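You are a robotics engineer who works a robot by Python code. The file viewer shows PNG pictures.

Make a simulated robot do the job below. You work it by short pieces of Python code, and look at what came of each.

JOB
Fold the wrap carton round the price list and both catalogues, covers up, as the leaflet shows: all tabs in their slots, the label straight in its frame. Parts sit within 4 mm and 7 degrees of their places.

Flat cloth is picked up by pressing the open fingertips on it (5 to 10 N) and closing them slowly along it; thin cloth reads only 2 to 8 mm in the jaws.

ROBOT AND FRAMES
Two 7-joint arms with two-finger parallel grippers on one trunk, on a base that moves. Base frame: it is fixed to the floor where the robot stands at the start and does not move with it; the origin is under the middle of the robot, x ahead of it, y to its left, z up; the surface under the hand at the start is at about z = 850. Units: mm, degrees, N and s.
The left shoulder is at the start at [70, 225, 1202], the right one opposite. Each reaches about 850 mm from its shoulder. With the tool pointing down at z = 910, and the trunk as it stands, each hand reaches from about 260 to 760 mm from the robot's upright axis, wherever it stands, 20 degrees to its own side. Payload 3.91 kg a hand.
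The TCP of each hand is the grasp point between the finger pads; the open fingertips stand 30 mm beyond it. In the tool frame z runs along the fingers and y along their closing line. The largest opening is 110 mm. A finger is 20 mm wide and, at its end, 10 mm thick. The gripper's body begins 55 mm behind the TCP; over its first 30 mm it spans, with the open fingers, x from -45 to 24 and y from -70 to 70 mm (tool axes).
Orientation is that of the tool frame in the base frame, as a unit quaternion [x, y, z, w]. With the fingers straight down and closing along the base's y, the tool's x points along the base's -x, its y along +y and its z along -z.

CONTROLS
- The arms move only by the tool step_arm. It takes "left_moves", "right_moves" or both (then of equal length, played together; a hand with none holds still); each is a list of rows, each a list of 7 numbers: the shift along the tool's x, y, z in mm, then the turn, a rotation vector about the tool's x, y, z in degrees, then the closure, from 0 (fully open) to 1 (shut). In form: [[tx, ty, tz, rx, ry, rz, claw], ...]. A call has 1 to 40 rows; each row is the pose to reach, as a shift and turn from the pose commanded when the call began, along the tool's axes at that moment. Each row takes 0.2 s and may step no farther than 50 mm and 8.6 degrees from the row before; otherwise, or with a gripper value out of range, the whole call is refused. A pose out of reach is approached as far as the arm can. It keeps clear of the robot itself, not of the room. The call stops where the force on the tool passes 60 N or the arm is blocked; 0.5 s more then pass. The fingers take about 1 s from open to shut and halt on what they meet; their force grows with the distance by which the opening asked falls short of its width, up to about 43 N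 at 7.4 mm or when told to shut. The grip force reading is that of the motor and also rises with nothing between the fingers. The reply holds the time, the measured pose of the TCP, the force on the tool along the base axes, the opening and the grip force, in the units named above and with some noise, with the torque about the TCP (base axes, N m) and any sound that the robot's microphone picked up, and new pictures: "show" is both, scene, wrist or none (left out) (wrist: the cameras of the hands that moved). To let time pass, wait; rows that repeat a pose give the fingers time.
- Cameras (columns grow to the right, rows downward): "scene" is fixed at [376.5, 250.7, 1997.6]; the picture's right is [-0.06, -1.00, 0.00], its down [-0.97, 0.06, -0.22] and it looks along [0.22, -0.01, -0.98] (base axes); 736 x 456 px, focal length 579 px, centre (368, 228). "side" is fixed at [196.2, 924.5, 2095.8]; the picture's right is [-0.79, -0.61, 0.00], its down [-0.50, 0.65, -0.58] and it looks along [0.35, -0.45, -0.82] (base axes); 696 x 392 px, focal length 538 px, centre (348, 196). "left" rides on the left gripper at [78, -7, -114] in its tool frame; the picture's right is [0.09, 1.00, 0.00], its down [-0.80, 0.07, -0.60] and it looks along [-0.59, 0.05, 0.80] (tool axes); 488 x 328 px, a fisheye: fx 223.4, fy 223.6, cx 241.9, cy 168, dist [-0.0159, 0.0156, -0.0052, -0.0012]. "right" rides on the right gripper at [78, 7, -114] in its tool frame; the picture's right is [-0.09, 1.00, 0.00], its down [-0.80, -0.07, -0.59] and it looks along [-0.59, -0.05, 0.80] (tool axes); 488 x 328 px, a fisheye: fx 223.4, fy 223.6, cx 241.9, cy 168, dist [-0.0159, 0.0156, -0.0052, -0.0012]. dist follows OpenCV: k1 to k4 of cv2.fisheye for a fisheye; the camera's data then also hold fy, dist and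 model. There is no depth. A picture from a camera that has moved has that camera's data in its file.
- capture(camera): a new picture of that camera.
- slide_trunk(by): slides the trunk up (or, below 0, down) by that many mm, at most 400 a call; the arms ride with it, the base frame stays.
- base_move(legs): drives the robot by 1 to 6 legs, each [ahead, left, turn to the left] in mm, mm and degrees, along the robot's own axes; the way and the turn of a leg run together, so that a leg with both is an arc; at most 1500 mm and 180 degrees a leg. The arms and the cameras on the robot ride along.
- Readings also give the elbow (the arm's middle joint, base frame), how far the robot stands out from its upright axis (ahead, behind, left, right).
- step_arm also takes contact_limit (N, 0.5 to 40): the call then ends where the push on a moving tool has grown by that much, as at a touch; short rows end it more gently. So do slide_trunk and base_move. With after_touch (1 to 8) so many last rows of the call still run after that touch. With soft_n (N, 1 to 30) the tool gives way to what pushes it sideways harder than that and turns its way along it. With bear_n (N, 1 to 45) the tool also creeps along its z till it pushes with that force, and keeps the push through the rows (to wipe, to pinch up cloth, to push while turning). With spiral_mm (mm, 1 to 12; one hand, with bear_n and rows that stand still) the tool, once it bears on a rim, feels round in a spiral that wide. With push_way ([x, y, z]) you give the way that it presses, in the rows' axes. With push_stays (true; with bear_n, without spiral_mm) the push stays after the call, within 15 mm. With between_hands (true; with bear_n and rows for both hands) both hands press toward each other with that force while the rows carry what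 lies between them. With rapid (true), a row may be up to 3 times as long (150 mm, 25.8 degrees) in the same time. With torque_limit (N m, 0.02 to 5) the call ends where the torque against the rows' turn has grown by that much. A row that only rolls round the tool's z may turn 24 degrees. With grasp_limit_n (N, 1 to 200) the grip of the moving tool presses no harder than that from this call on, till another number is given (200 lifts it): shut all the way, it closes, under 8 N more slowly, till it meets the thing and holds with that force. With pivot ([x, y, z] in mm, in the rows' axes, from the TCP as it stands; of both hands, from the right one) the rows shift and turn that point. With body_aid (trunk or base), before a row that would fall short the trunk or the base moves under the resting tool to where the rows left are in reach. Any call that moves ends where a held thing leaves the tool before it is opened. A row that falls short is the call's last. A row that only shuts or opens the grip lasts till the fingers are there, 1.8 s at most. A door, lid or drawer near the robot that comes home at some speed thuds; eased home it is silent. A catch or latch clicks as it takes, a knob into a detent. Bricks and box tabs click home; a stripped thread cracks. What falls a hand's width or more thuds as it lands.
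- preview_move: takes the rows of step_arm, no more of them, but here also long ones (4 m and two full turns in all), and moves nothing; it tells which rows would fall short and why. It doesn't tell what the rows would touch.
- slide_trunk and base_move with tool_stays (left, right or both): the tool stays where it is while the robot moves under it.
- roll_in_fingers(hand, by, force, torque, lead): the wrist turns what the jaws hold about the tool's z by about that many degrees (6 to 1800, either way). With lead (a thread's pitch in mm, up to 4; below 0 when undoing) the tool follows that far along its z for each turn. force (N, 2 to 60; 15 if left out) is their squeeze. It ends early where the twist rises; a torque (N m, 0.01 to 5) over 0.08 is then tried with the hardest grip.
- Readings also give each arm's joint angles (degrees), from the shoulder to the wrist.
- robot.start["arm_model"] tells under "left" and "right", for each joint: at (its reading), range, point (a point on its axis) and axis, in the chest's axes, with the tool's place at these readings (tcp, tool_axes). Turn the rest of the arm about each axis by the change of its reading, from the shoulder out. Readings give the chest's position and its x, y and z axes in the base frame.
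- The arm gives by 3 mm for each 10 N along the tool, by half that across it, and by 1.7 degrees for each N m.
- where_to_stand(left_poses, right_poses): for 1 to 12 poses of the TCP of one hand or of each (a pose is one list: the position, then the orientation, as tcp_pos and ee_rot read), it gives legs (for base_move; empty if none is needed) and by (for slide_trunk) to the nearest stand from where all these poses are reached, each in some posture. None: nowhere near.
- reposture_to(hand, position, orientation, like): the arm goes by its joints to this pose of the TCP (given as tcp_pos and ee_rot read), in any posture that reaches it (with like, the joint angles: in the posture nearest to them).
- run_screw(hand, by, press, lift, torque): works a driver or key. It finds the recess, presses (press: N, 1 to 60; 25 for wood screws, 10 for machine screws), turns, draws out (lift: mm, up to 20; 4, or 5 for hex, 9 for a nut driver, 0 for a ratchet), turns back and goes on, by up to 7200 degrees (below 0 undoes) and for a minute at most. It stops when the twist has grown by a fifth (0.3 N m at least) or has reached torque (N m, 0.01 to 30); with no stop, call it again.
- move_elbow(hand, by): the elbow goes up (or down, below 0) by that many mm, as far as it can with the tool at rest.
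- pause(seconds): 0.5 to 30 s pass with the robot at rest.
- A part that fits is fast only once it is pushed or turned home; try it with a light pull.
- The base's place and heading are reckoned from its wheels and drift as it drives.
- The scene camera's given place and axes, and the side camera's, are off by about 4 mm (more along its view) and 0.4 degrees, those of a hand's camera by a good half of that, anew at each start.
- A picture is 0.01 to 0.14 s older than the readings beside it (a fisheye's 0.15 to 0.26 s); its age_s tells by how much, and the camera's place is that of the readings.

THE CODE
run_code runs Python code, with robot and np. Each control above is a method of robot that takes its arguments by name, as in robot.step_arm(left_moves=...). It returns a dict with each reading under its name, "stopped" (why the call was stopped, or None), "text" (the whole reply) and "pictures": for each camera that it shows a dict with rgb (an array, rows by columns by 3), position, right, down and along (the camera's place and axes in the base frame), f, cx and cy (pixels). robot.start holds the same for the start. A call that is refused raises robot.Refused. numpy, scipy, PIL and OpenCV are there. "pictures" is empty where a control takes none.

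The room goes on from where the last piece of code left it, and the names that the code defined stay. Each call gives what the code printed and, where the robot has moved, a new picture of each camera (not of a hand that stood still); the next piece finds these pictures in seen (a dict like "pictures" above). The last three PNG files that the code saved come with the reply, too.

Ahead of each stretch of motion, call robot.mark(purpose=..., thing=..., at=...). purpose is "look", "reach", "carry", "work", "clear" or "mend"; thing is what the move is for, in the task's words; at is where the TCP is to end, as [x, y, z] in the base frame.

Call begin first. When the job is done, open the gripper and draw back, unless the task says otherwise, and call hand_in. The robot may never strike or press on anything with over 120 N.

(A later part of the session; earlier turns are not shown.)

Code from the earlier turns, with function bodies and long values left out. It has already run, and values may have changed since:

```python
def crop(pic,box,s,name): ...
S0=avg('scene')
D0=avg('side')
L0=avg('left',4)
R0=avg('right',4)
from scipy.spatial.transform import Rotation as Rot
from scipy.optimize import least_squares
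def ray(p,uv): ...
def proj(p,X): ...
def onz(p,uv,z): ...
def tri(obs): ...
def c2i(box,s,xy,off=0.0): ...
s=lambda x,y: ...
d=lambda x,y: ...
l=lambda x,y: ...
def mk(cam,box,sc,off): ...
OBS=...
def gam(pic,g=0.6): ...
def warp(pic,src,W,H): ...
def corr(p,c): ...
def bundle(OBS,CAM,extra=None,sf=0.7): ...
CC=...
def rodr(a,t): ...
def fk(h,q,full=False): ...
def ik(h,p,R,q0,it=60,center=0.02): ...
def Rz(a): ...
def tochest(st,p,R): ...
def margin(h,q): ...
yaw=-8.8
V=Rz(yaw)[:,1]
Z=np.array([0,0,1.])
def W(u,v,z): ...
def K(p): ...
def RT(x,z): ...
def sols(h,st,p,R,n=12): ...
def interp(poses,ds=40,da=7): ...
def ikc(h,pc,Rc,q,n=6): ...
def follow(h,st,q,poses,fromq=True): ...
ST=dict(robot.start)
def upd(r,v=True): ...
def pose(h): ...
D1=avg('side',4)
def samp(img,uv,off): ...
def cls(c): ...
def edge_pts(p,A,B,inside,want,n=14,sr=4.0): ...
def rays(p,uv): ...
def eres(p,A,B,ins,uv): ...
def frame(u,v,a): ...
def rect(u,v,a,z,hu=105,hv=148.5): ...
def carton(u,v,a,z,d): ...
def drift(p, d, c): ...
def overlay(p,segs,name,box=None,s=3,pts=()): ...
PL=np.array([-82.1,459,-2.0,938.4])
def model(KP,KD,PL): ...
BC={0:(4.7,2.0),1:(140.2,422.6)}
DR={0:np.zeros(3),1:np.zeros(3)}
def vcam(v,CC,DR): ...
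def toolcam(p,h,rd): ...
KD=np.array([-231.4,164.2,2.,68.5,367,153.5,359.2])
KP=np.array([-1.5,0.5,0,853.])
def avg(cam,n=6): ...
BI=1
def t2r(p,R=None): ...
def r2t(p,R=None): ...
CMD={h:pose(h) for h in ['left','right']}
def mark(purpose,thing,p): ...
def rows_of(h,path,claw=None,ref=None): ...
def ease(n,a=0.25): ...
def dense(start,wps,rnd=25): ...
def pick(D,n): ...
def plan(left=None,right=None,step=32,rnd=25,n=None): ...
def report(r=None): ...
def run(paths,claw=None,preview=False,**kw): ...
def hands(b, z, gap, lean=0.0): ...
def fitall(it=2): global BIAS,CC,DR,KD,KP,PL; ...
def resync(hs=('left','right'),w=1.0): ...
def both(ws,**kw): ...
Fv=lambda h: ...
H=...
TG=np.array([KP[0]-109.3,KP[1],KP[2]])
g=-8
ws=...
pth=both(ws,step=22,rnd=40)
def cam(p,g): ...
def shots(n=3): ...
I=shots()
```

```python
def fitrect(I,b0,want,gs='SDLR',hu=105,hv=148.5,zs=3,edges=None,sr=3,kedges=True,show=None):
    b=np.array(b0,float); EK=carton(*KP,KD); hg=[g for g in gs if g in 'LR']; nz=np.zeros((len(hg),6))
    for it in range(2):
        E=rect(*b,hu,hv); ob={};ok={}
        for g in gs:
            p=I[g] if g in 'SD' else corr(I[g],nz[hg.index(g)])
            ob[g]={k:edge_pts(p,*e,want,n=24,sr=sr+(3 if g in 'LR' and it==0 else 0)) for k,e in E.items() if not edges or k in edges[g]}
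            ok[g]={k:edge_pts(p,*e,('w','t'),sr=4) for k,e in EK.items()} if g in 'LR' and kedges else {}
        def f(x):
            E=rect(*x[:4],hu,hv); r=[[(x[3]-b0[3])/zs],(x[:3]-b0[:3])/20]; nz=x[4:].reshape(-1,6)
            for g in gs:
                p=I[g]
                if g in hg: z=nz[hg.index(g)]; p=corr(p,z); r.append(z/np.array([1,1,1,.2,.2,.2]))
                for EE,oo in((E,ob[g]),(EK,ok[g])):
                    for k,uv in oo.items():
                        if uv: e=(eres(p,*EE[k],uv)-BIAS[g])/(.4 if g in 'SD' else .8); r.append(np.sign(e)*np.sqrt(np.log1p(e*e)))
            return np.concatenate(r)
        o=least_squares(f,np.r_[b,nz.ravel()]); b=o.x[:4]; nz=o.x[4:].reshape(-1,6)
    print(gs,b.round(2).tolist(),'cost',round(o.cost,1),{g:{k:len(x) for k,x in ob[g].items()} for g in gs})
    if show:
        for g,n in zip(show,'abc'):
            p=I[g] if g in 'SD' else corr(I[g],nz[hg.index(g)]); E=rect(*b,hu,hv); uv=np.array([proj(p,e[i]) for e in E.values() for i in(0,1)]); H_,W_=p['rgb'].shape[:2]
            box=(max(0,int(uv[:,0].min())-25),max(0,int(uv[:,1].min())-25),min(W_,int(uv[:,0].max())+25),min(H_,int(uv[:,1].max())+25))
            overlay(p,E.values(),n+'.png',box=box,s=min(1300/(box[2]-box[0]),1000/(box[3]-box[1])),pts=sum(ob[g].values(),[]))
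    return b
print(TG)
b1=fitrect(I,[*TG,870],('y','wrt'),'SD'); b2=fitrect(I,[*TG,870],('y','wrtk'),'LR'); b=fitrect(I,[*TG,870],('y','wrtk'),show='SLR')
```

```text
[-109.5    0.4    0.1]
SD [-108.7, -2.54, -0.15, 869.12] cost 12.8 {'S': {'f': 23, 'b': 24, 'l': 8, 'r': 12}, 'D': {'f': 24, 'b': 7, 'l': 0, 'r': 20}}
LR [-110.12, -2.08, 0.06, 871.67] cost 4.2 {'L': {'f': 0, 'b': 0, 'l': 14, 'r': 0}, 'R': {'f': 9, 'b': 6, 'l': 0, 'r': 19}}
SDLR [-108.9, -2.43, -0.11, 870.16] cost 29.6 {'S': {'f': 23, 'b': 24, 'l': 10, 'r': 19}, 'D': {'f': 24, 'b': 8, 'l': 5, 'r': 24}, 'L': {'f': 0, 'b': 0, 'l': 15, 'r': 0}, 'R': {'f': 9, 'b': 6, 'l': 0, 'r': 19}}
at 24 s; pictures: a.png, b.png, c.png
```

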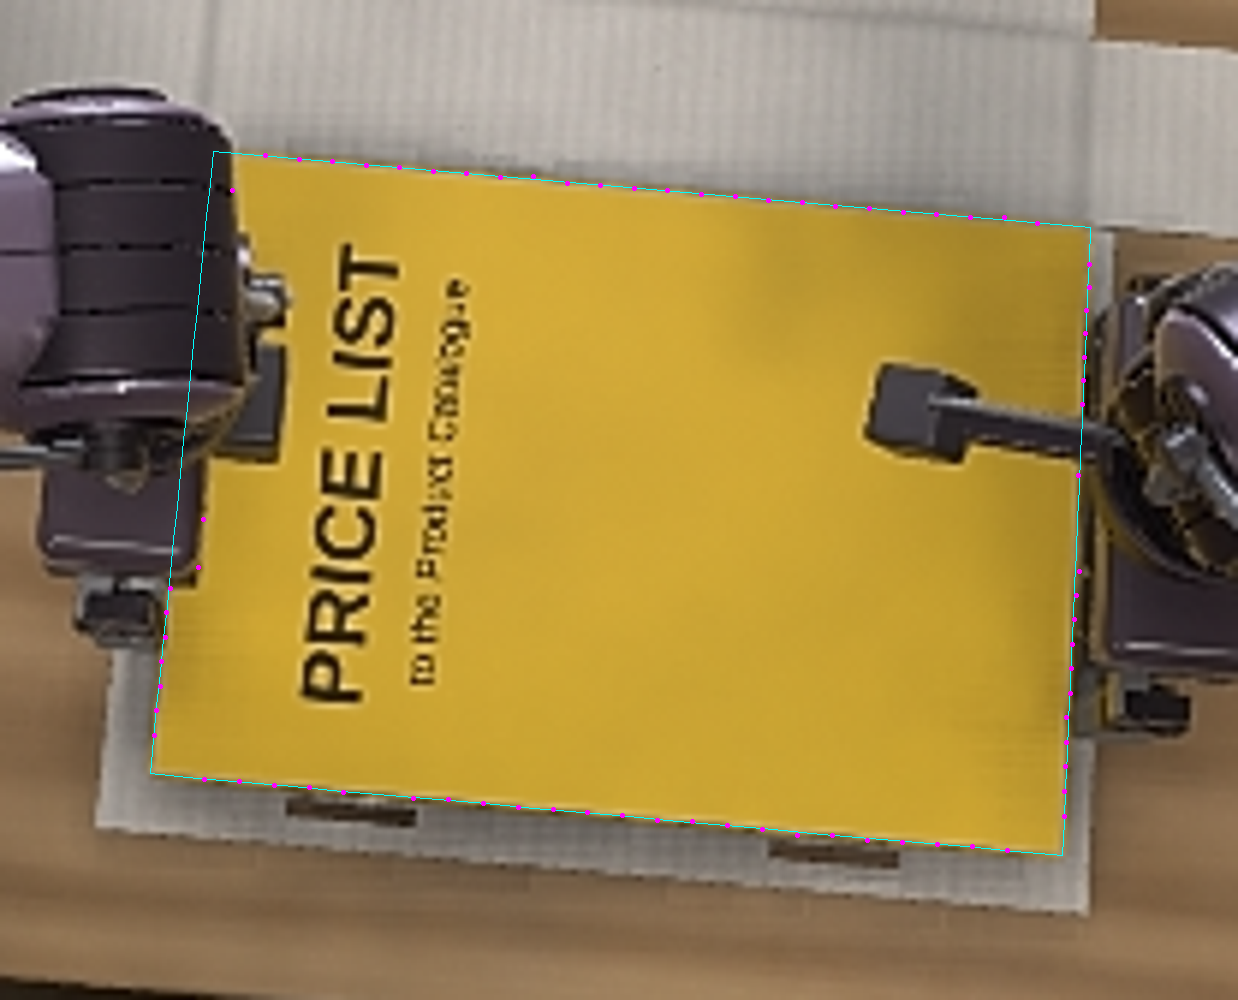

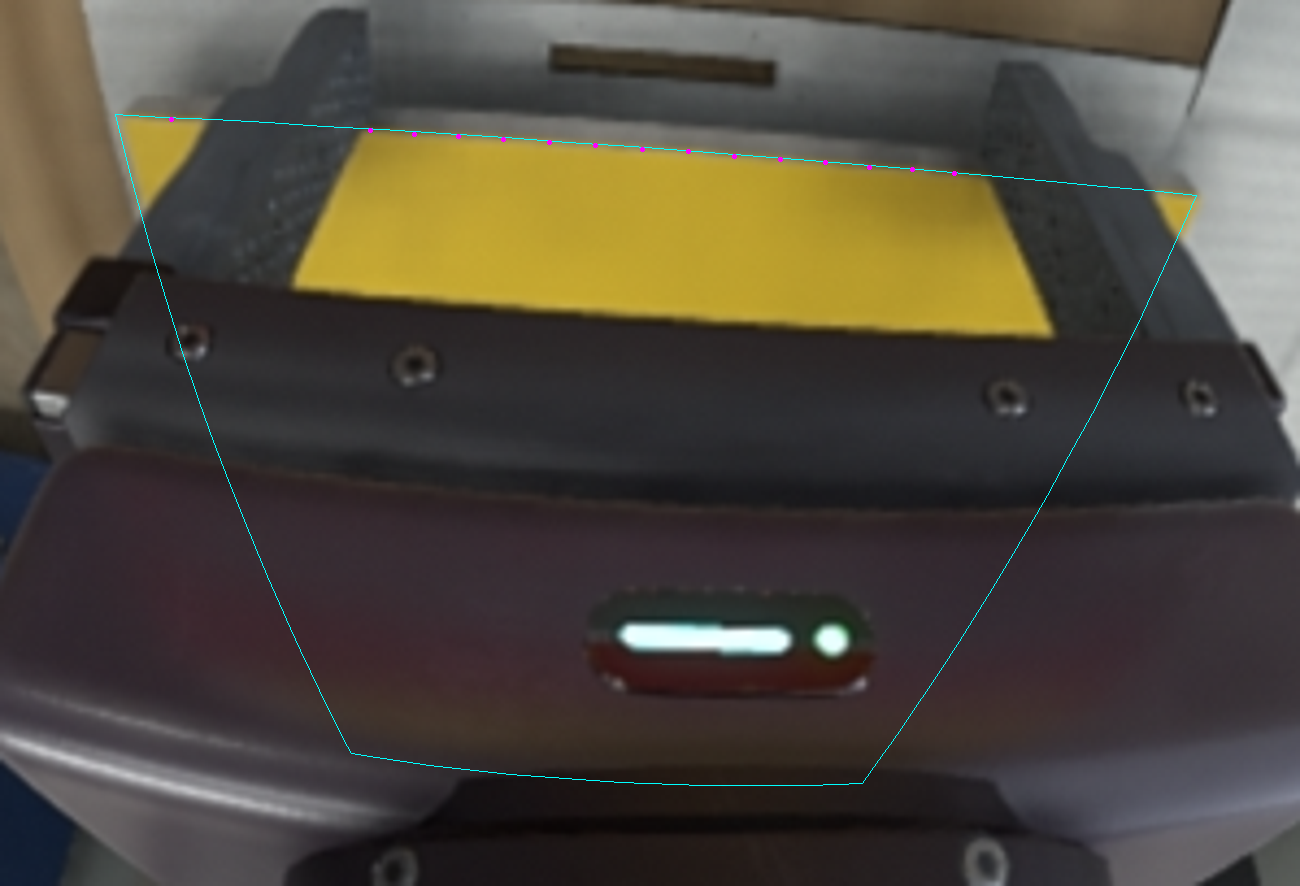

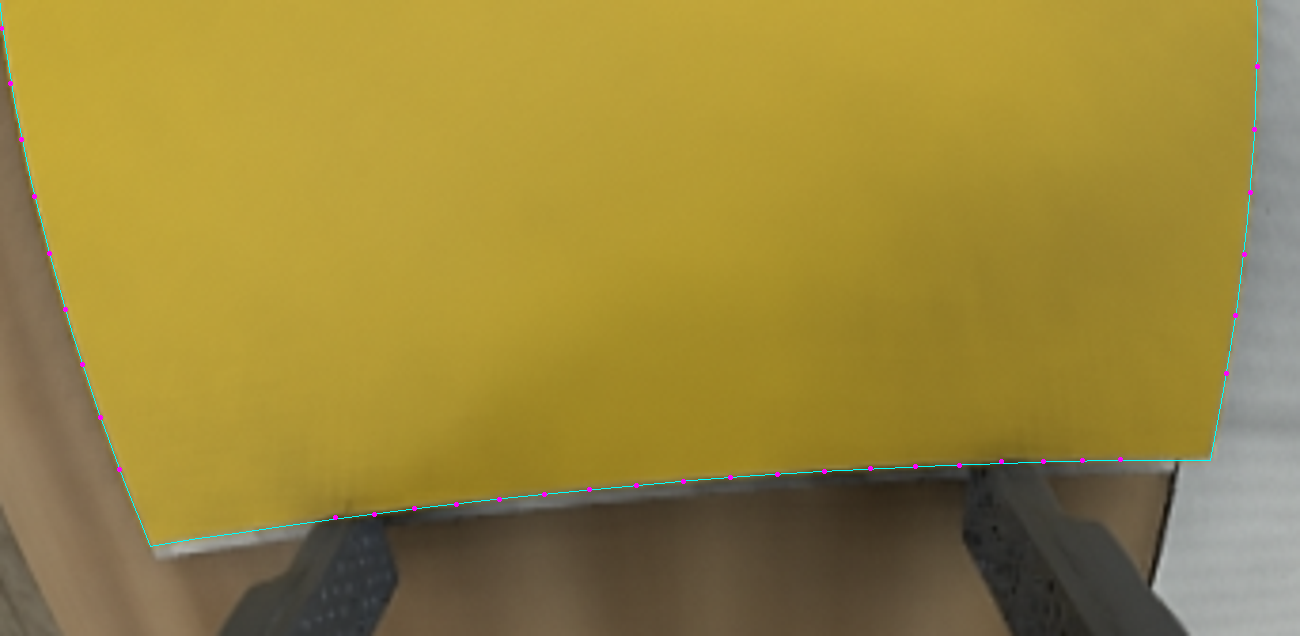

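```python
B=TG+[-1.2,3.7,0.1]
H=hands(B,854,g,1.2); mark('carry','price list',H['right'][0])
r=run(both([hands(B,860,g,1.2),H],n=4,rnd=0))
I=shots(); b=fitrect(I,[*TG,859.3],('y','wrtk'),zs=1)
```

```text
t 25.3 stopped: None ["left joints allow a turn about the tool's z of: [280.0, -100.0]", "right joints allow a turn about the tool's z of: [330.0, -30.0]"]
  l K [-106.5  160.1  883. ] cmd [-111.2  155.2  883.8] drot [ 1.8  0.1 -0.4] F [-0.2 15.6  2.3] T [0.35, 0.26, -0.33] gap 110.1 0.0 q [87, -4, -117, 74, -64, 4, 80]
  r K [-108.4 -157.1  882.8] cmd [-110.3 -147.   883.8] drot [-1.2 -0.4 -0.4] F [  0.2 -17.1   5.2] T [-0.37, -0.1, 0.12] gap 110.1 0.0 q [96, 62, -129, 95, -56, 0, -148]
  chest [143.8, 418.4, 1301.6]
SDLR [-108.29, 0.53, -0.05, 859.76] cost 33.8 {'S': {'f': 21, 'b': 24, 'l': 12, 'r': 20}, 'D': {'f': 24, 'b': 8, 'l': 5, 'r': 7}, 'L': {'f': 1, 'b': 0, 'l': 15, 'r': 0}, 'R': {'f': 9, 'b': 6, 'l': 0, 'r': 24}}
at 25 s; pictures: scene, right, left, side
```

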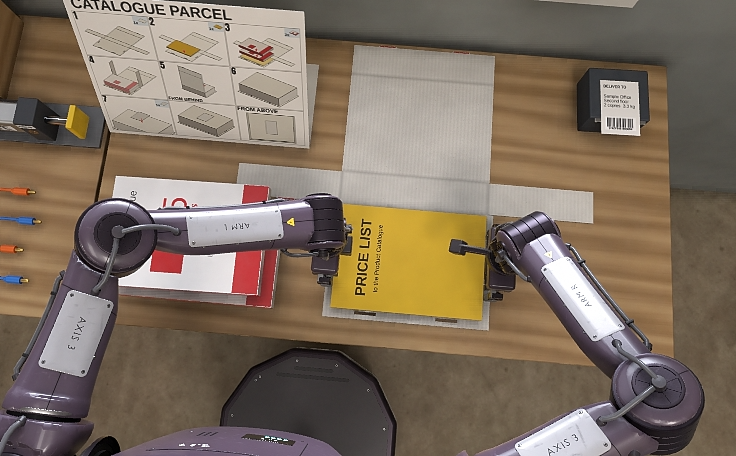

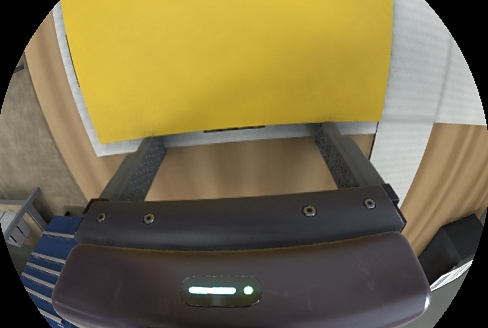

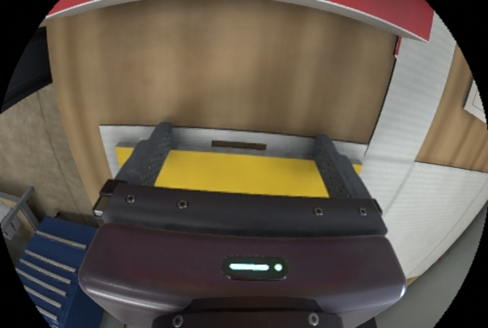

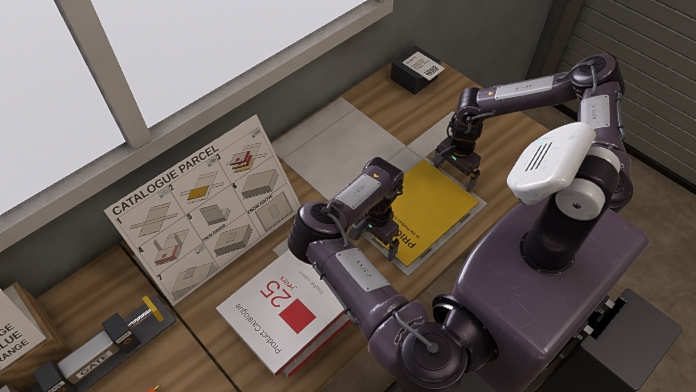

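```python
Sc=cam(S0,'S');Dc=cam(D0,'D')
cams={'S':Sc,'D':Dc,'L0':corr(L0,CC['L']),'R0':corr(R0,CC['R'])}
X={n:K(tri([(cams[c],uv) for c,uv in OBS[n]])[0]) for n in OBS}
for n in X: print(n,X[n])
def bpose(g):
    c=(X[g+'_fl']+X[g+'_br'])/2; d=X[g+'_fl']-X[g+'_fr']; return np.array([c[0],c[1],-np.degrees(np.arctan2(d[0],d[1])),c[2]])
C1=bpose('c1');C2=bpose('c2');print(C1,C2,bpose('pl'))
c=fitrect(I,C1,('wr','twr'),'SD',show='SD',zs=1,sr=2)
```

```text
pl_bl [ 28.4 602.9 938.1]
pl_br [ 17.5 306.  937.9]
pl_fr [-191.7  313.4  936.9]
pl_fl [-181.9  609.9  937.3]
c1_br [  1.3 284.5 927.9]
c1_fr [-207.3  279.8  927.8]
c1_fl [-213.5  577.1  927.6]
c2_br [-17.3 257.2 900.1]
c2_fr [-225.5  256.7  900.7]
c2_fl [-226.8  554.   899.8]
k_fl [-230.6  164.2  849.3]
k_fr [-230.4 -163.5  850.8]
k_slotFL [-218.4   80.2  849.3]
k_slotFR [-218.3  -80.1  849.1]
k_slotL [-110.2  151.4  850.8]
k_slotR [-109.9 -151.8  849.8]
k_baseBR [  -1.  -163.3  852.8]
k_baseBL [ -0.4 163.8 851.1]
k_wRf [   2.3 -366.5  850.7]
k_wRb [  68.7 -367.1  850.1]
k_lidR [  68.9 -154.6  849.6]
k_lidL [ 70.2 153.9 846.6]
k_endR [ 357.2 -152.4  851.6]
lb_bl [ 284.9 -354.5  918.5]
lb_br [ 284.9 -429.8  922.1]
lb_fr [ 169.5 -432.3  921.3]
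lb_fl [ 168.1 -355.7  919.6]
pr_fl0 [ 200.  -332.6  851.5]
pr_fl1 [ 202.6 -333.2  919.1]
pr_bl1 [ 309.3 -333.2  918.1]
pr_br1 [ 311.5 -448.9  919.5]
[-106.1  430.8    1.2  927.8] [-122.   405.6    0.2  899.9] [-82.2 457.9  -1.9 937.6]
SD [-105.94, 430.72, 1.01, 928.02] cost 18.2 {'S': {'f': 20, 'b': 24, 'l': 7, 'r': 14}, 'D': {'f': 17, 'b': 19, 'l': 24, 'r': 0}}
at 25 s; pictures: a.png, b.png
```

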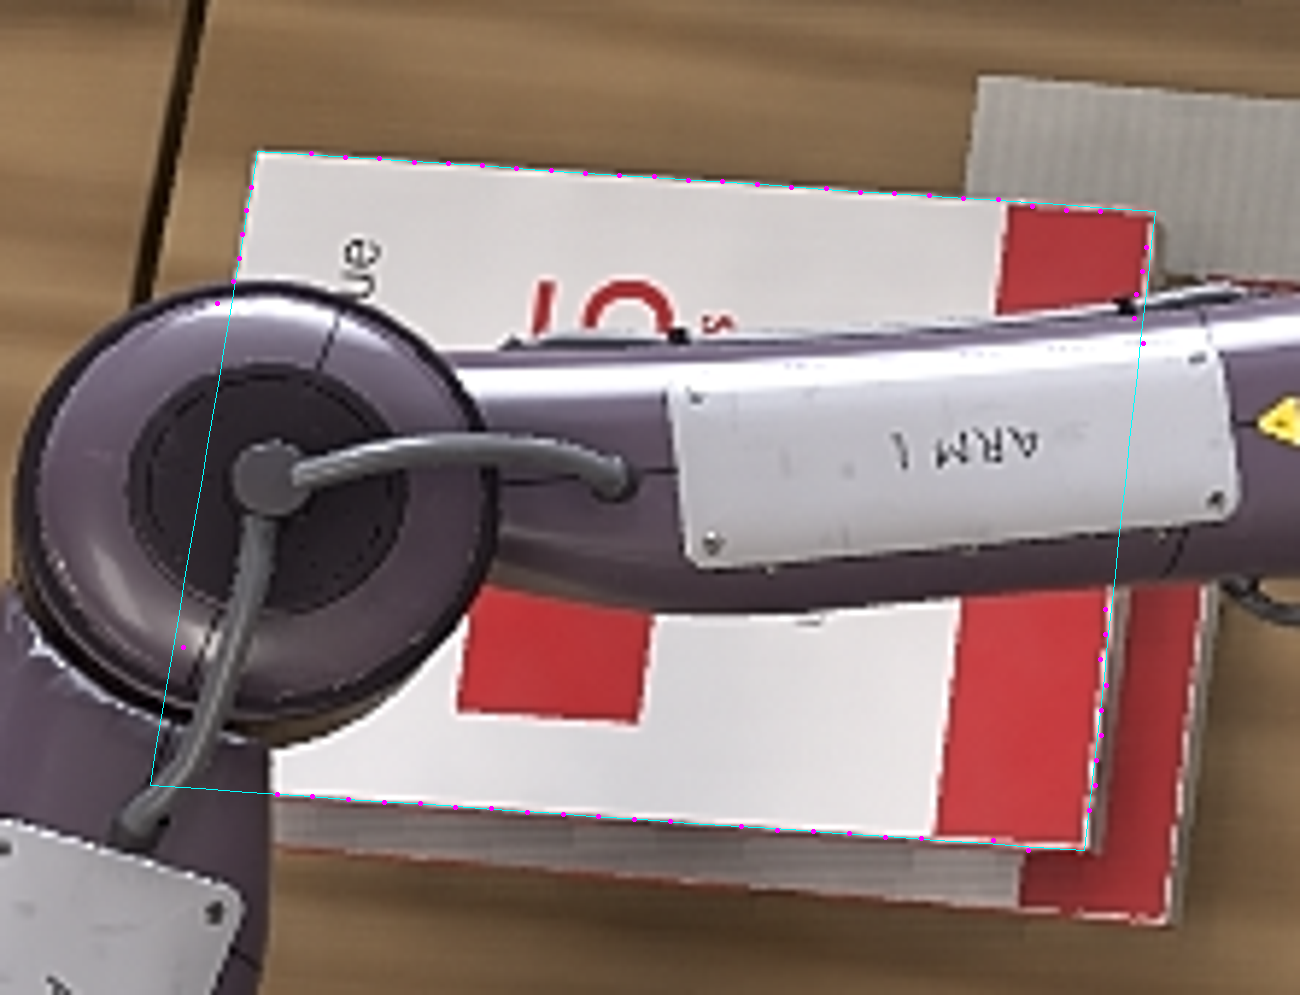

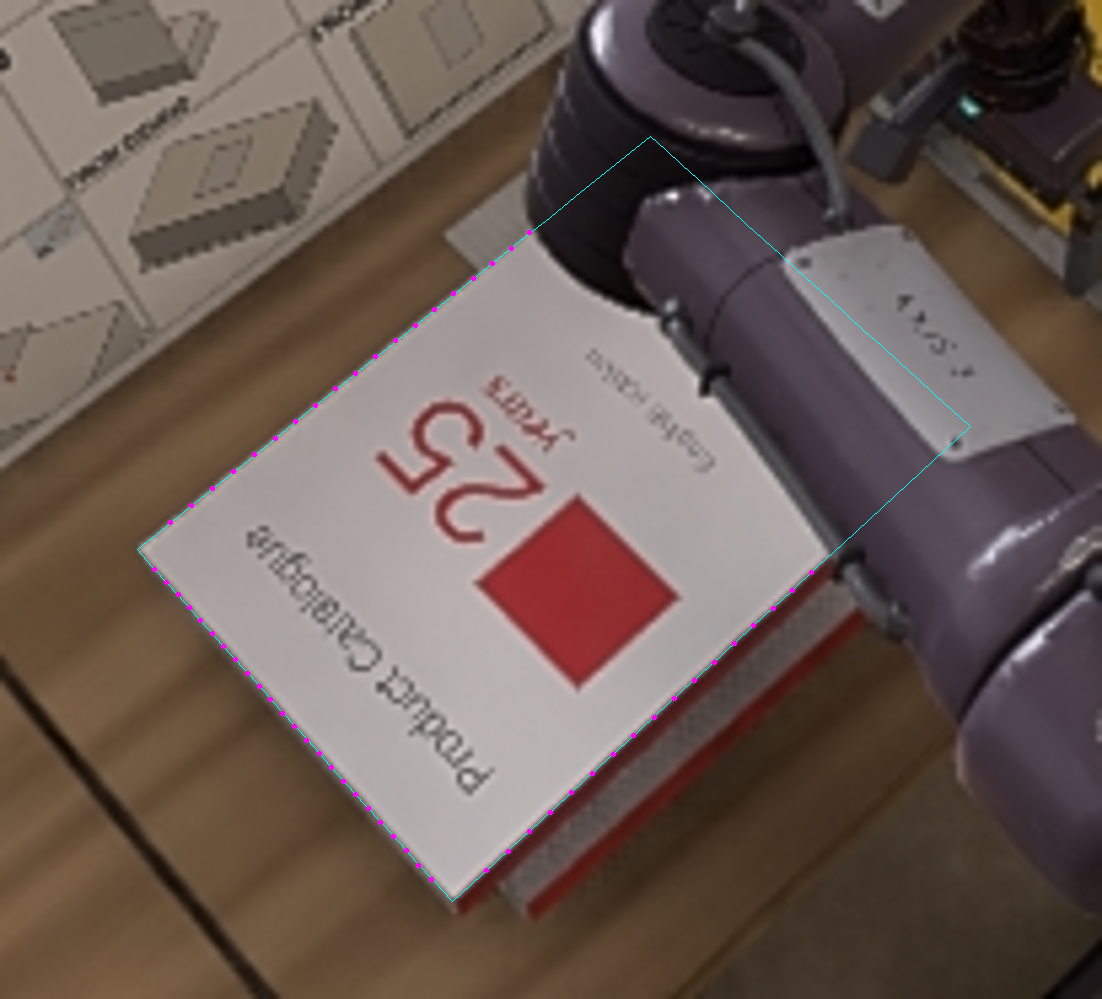

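```python
C1=np.array([-106,430.7,1.05,928.5])
def release_rows(out=7,up=3,n=3):
    P_={}
    for h,s_ in(('left',1),('right',-1)):
        a=r2t(*CMD[h]); m=r2t(*pose(h)); rv=Rot.from_matrix(m[1]@a[1].T).as_rotvec()
        P_[h]=[(a[0]+(m[0]-a[0])*f,Rot.from_rotvec(rv*f).as_matrix()@a[1]) for f in np.arange(1,n+1)/n]+[(m[0]+s_*V*out+up*Z,m[1])]
    return P_
pr=release_rows(n=2); mark('clear','price list',pr['right'][-1][0]); r=run(pr)
resync(w=.5)
ws=[hands([TG[0],8,0],915,12,1.5),hands([TG[0],50,0],962,12,1.5),hands([C1[0],C1[1]-5,C1[2]],962,10,1.5),hands(C1,935,8,1.5),hands(C1,906,4,1.5)]
pth=both(ws,step=32,rnd=30); print(len(pth['left']))
mark('reach','catalogue',ws[-1]['right'][0]); r=run(pth)
I=shots(); b=fitrect(I,[*TG,859.3],('y','wrtk'),'SD',zs=.5)
```

```text
t 27.1 stopped: None ["left joints allow a turn about the tool's z of: [270.0, -100.0]", "right joints allow a turn about the tool's z of: [330.0, -20.0]"]
  l K [-103.2  165.7  884.8] cmd [-106.5  167.1  886. ] drot [0.1 0.1 0.6] F [ 0.4  0.3 -1. ] T [-0.02, 0.02, 0.01] gap 110.1 0.0 q [87, -3, -116, 75, -64, 4, 80]
  r K [-106.5 -163.7  885.6] cmd [-108.4 -164.1  885.8] drot [0.2 0.1 0. ] F [-0.   0.1  0.3] T [-0.01, 0.01, 0.01] gap 110.1 0.1 q [95, 63, -126, 94, -58, 0, -150]
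  chest [144.3, 417.5, 1299.9]
18
t 31.8 stopped: None ["left joints allow a turn about the tool's z of: [210.0, -140.0]", "right joints allow a turn about the tool's z of: [280.0, -100.0]"]
  l K [-107.   592.9  936.7] cmd [-109.   594.   935.7] drot [ 0.1 -0.3 -0.3] F [0.4 0.9 0.7] T [0.02, 0.01, 0.03] gap 110.1 0.0 q [100, 67, -122, 99, -66, 1, 33]
  r K [-103.9  268.5  934.8] cmd [-103.   267.4  935.7] drot [-0.2  0.1 -0.3] F [-0.  -0.4  0.2] T [-0.04, 0.02, -0.03] gap 110.1 0.0 q [92, 2, -113, 83, -66, 5, -100]
  chest [145.4, 421.9, 1302.0]
SD [-106.74, -0.89, -0.04, 859.07] cost 19.0 {'S': {'f': 11, 'b': 19, 'l': 10, 'r': 20}, 'D': {'f': 24, 'b': 15, 'l': 22, 'r': 0}}
at 32 s; pictures: scene, right, left, side
```

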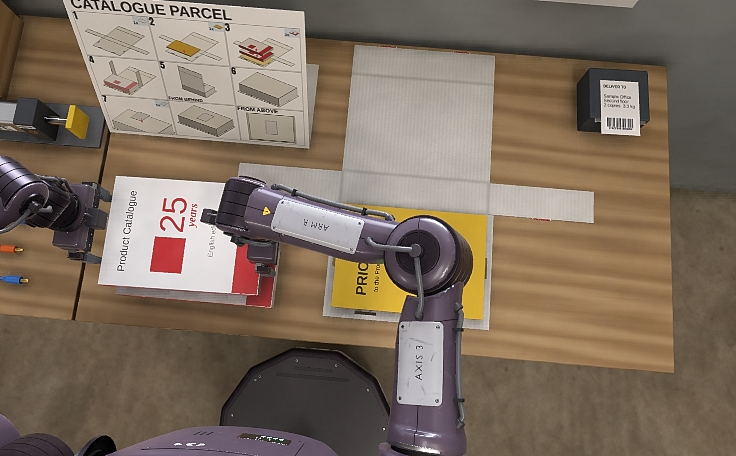

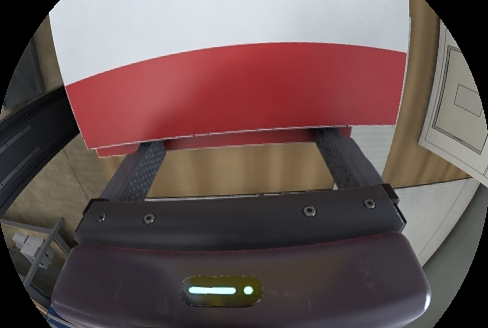

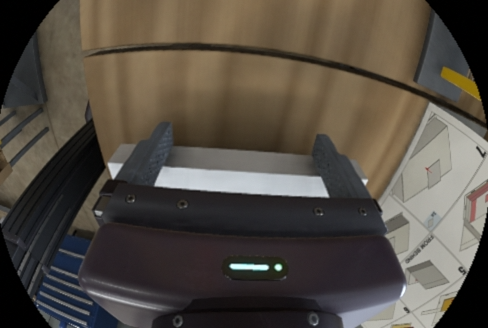

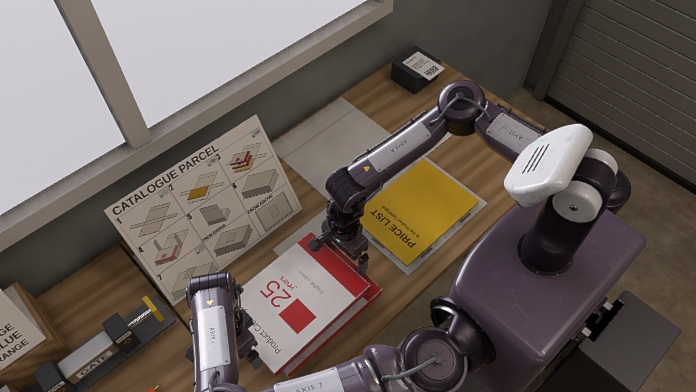

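```python
def fitcarton(I,gs='SD',keys=None):
    kp=KP.copy()
    for it in range(2):
        E=carton(*kp,KD); ob={g:{k:edge_pts(I[g],*e,('w','t'),n=20,sr=2.5) for k,e in E.items() if not keys or k in keys} for g in gs}
        def f(x):
            E=carton(*x,KP[3],KD); return np.concatenate([(eres(I[g],*E[k],uv)-BIAS[g])/.3 for g in gs for k,uv in ob[g].items() if uv])
        o=least_squares(f,kp[:3],loss='cauchy'); kp[:3]=o.x
    print('carton',kp.round(2).tolist(),len(o.fun),round(o.cost,1)); return kp
fitcarton({'S':Sc,'D':cam(D1,'D')}); k=fitcarton(I)
crop(I['D'],(320,150,500,285),7,'a.png')
```

```text
carton [-0.19, 0.4, 0.05, 851.1] 368 22.9
carton [0.42, -0.26, 0.1, 851.1] 288 25.2
at 32 s; pictures: a.png
```

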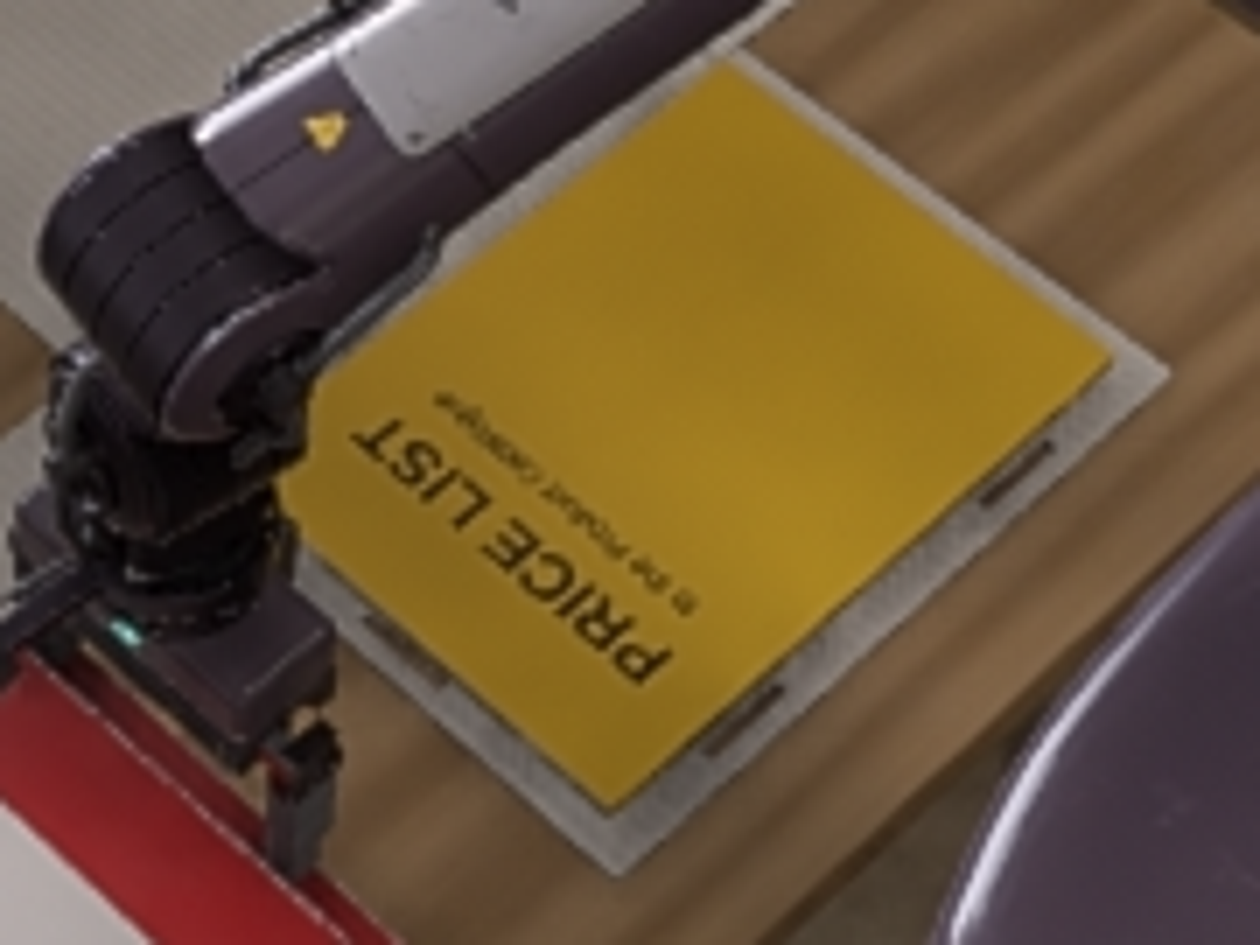

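```python
KP=k; TG=np.array([KP[0]-109.0,KP[1],KP[2]])
resync(w=.5)
g=-12; ln=2.2; B=C1[:3]+[0,1.5,0]
H=hands(B,906,g,ln); mark('reach','catalogue',H['right'][0])
r=run(both([H],n=4,rnd=0))
if 18<Fv('left')[1]<40:
    H=hands(B,926,g,ln); mark('carry','catalogue',H['right'][0])
    r=run(both([H],n=4,rnd=0))
```

```text
t 32.9 stopped: None ["left joints allow a turn about the tool's z of: [210.0, -140.0]", "right joints allow a turn about the tool's z of: [280.0, -100.0]"]
  l K [-108.5  589.1  934.7] cmd [-108.7  579.8  935.6] drot [ 1.7 -0.  -0. ] F [-0.9 22.7  0.9] T [0.72, 0.04, -0.25] gap 110.1 0.0 q [100, 66, -122, 100, -66, 0, 34]
  r K [-101.5  272.7  933.4] cmd [-103.3  284.6  935.6] drot [-1.9 -0.2 -0. ] F [  1.6 -20.8   1.5] T [-0.68, 0.08, -0.07] gap 110.1 0.0 q [92, 0, -113, 81, -67, 5, -100]
  chest [144.8, 424.0, 1303.4]
t 34.0 stopped: None ["left joints allow a turn about the tool's z of: [210.0, -140.0]", "right joints allow a turn about the tool's z of: [280.0, -100.0]"]
  l K [-108.9  589.   953.9] cmd [-108.7  579.8  955.6] drot [1.7 0.2 0.2] F [-1.5 23.6 -0.6] T [0.68, 0.05, -0.11] gap 110.1 0.1 q [102, 67, -120, 101, -70, 1, 34]
  r K [-102.2  271.7  951.4] cmd [-103.3  284.6  955.6] drot [-2.1 -0.4  0.1] F [  1.7 -21.9  -6.6] T [-0.73, -0.12, 0.1] gap 110.1 0.1 q [94, 1, -112, 83, -69, 6, -99]
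  chest [146.4, 423.3, 1303.1]
at 34 s; pictures: scene, right, left, side
```

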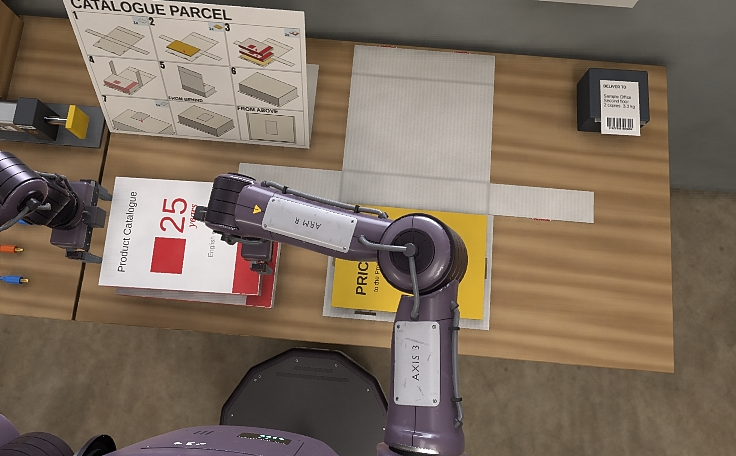

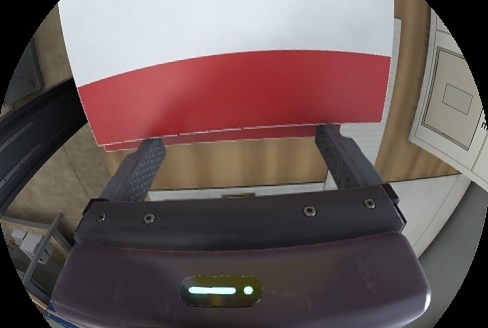

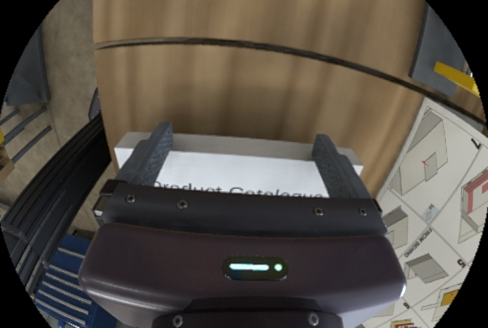

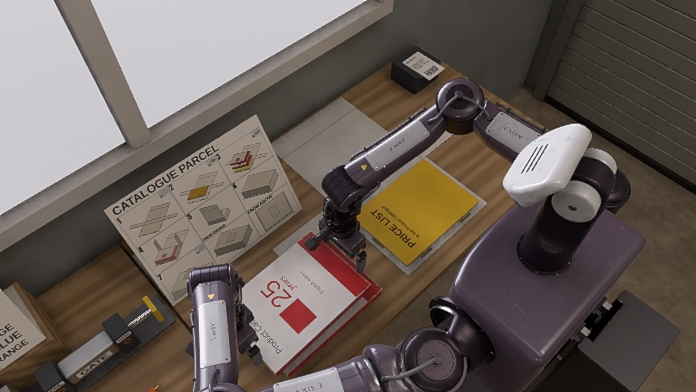

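```python
I=shots()
for g_,n in (('L','a'),('R','b')):
    overlay(I[g_],list(rect(*C1).values())+[rect(*C1[:3],900.5)['l']],n+'.png',box=(50,20,430,220),s=3.6)
crop(gam(I['D'],.7),(180,215,400,392),6,'c.png')
print(r['text'])
```

```text
time_s: 34.0
left_tcp_pos: [635.2, 714.3, 953.9]
left_ee_rot: [0.753, 0.659, -0.004, 0.002]
left_force: [2.1, 23.6, -0.6]
left_wrist_torque: [0.68, -0.05, -0.11]
left_finger_gap: 110.1
left_grasp_force: 0.1
left_joint angles: [101.7, 66.9, -120.4, 101.1, -69.7, 1.0, 34.5]
left_elbow: [416.9, 877.8, 1319.1]
right_tcp_pos: [592.9, 399.8, 951.4]
right_ee_rot: [0.753, 0.658, 0.003, 0.002]
right_force: [-1.7, -21.9, -6.6]
right_wrist_torque: [-0.74, -0.01, 0.1]
right_finger_gap: 110.1
right_grasp_force: 0.1
right_joint angles: [93.9, 0.9, -111.6, 82.7, -68.9, 6.1, -99.1]
right_elbow: [473.3, 155.4, 1316.9]
left joints allow a turn about the tool's z of: [210.0, -140.0]
right joints allow a turn about the tool's z of: [280.0, -100.0]
trunk travel left (down, up): [-797.0, 143.0]
robot x, y, heading: [140.2, 422.5, -8.8]
stands out: [522.0, 265.0, 571.0, 285.0]
chest position: [146.4, 423.3, 1303.1]
chest axes: [[0.9878, -0.1557, -0.0047], [0.1557, 0.9878, -0.0023], [0.005, 0.0015, 1.0]]
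at 34 s; pictures: a.png, b.png, c.png
```

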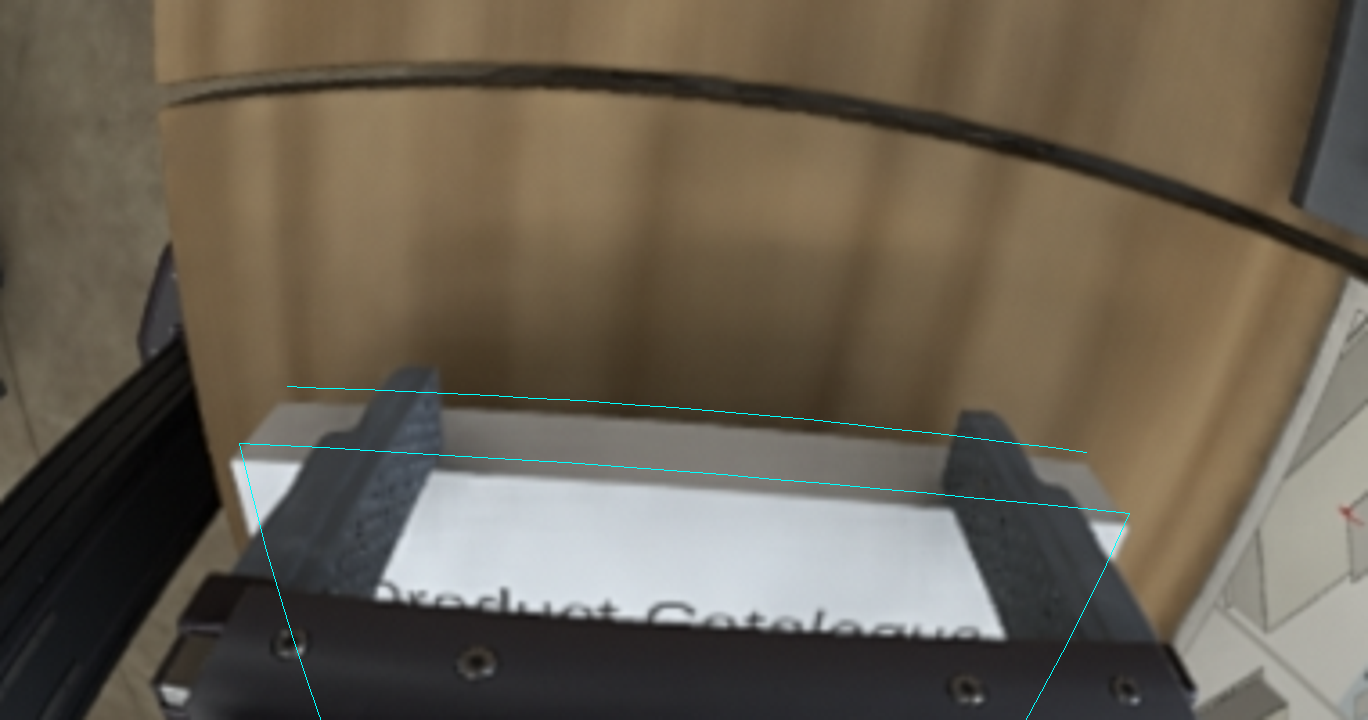

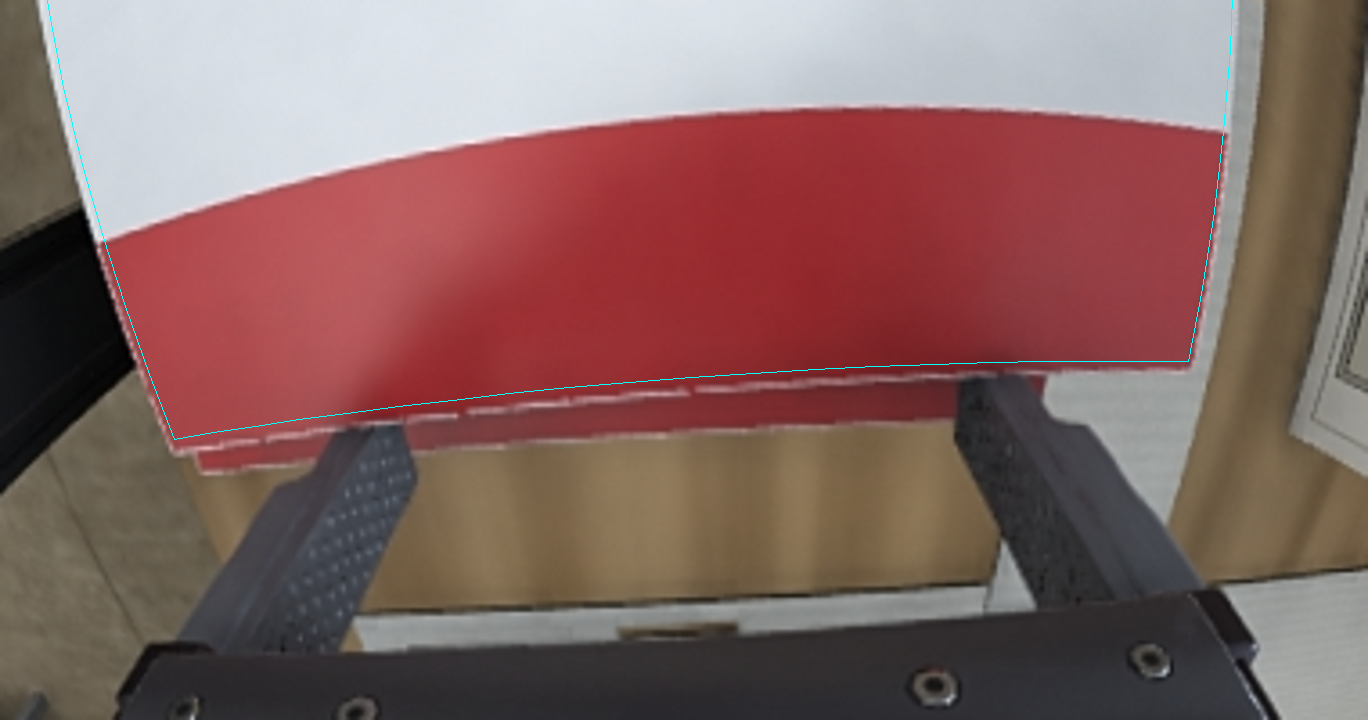

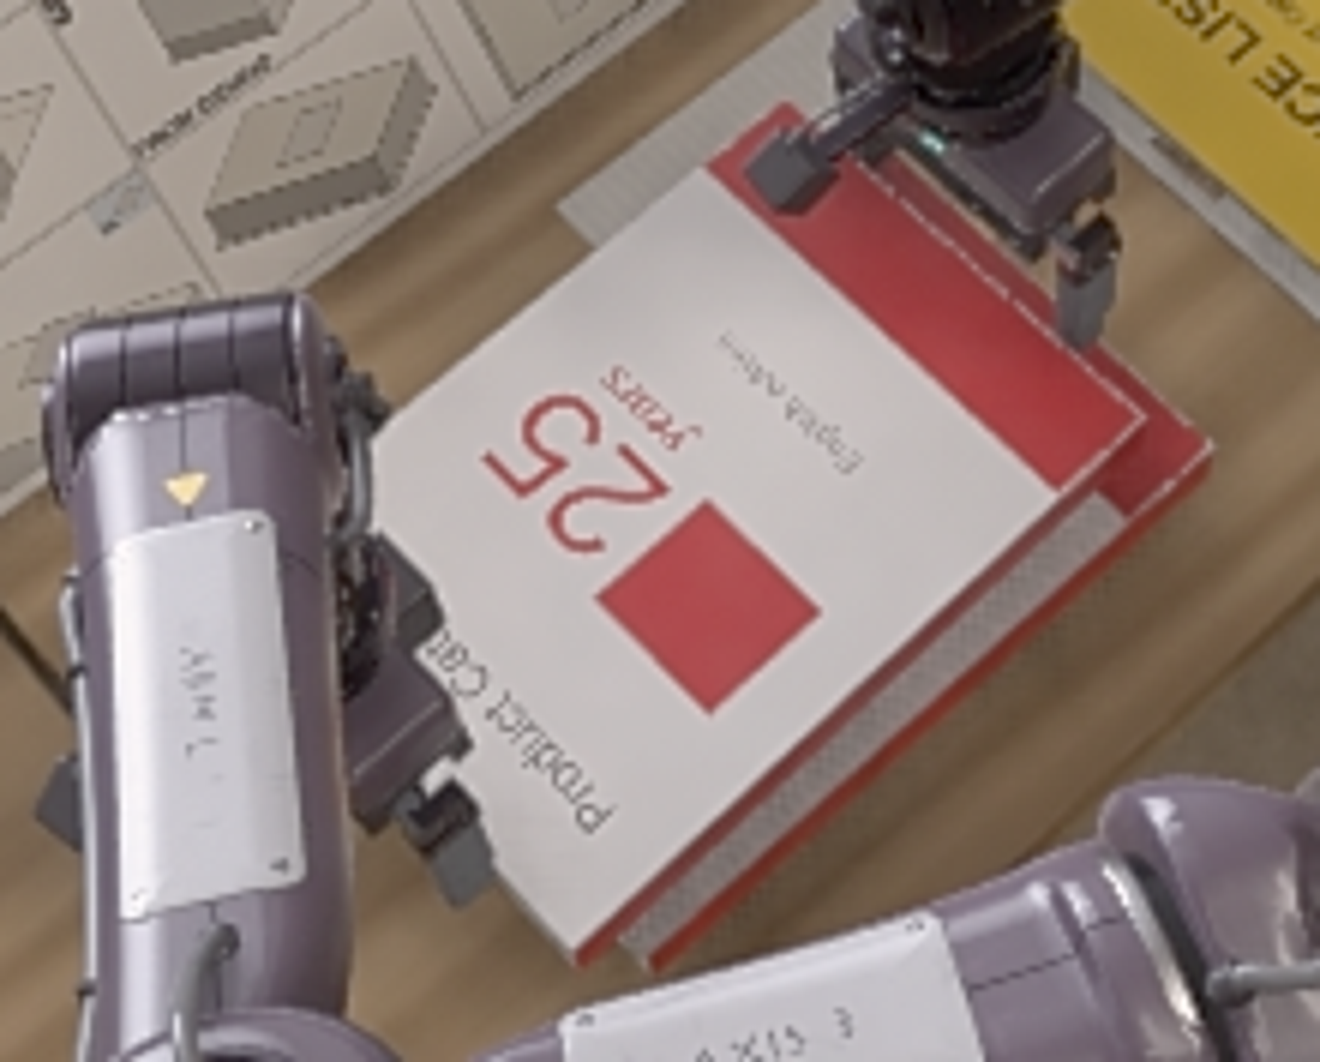

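```python
mark('mend','catalogue',H['right'][0])
r=upd(robot.pause(seconds=0.5),False); report(r)
I=shots()
for g_,n in (('L','a'),('R','b')):
    overlay(I[g_],list(rect(*C1).values())+[rect(*C1[:3],900.5)['l']],n+'.png',box=(50,20,430,220),s=3.6)
c=fitrect(I,C1,('wr','twr'),'SD',zs=5,sr=2)
```

```text
t 34.5 stopped: None ['left_mean force: [2.93, 23.13, -0.68]', 'right_mean force: [-3.06, -22.61, -6.14]']
  l K [-108.9  589.   953.9] cmd [-108.7  579.8  955.6] drot [1.7 0.2 0.2] F [-2.1 22.3 -1.2] T [0.66, 0.04, -0.08] gap 110.1 0.1 q [102, 67, -120, 101, -70, 1, 34]
  r K [-102.2  271.7  951.3] cmd [-103.3  284.6  955.6] drot [-2.1 -0.4  0.1] F [  0.2 -21.3  -6.5] T [-0.67, -0.15, 0.09] gap 110.1 0.1 q [94, 1, -112, 83, -69, 6, -99]
  chest [146.3, 423.3, 1303.1]
SD [-106.99, 428.93, 1.39, 929.71] cost 24.1 {'S': {'f': 24, 'b': 19, 'l': 22, 'r': 9}, 'D': {'f': 23, 'b': 17, 'l': 5, 'r': 16}}
at 35 s; pictures: scene, side, a.png, b.png
```

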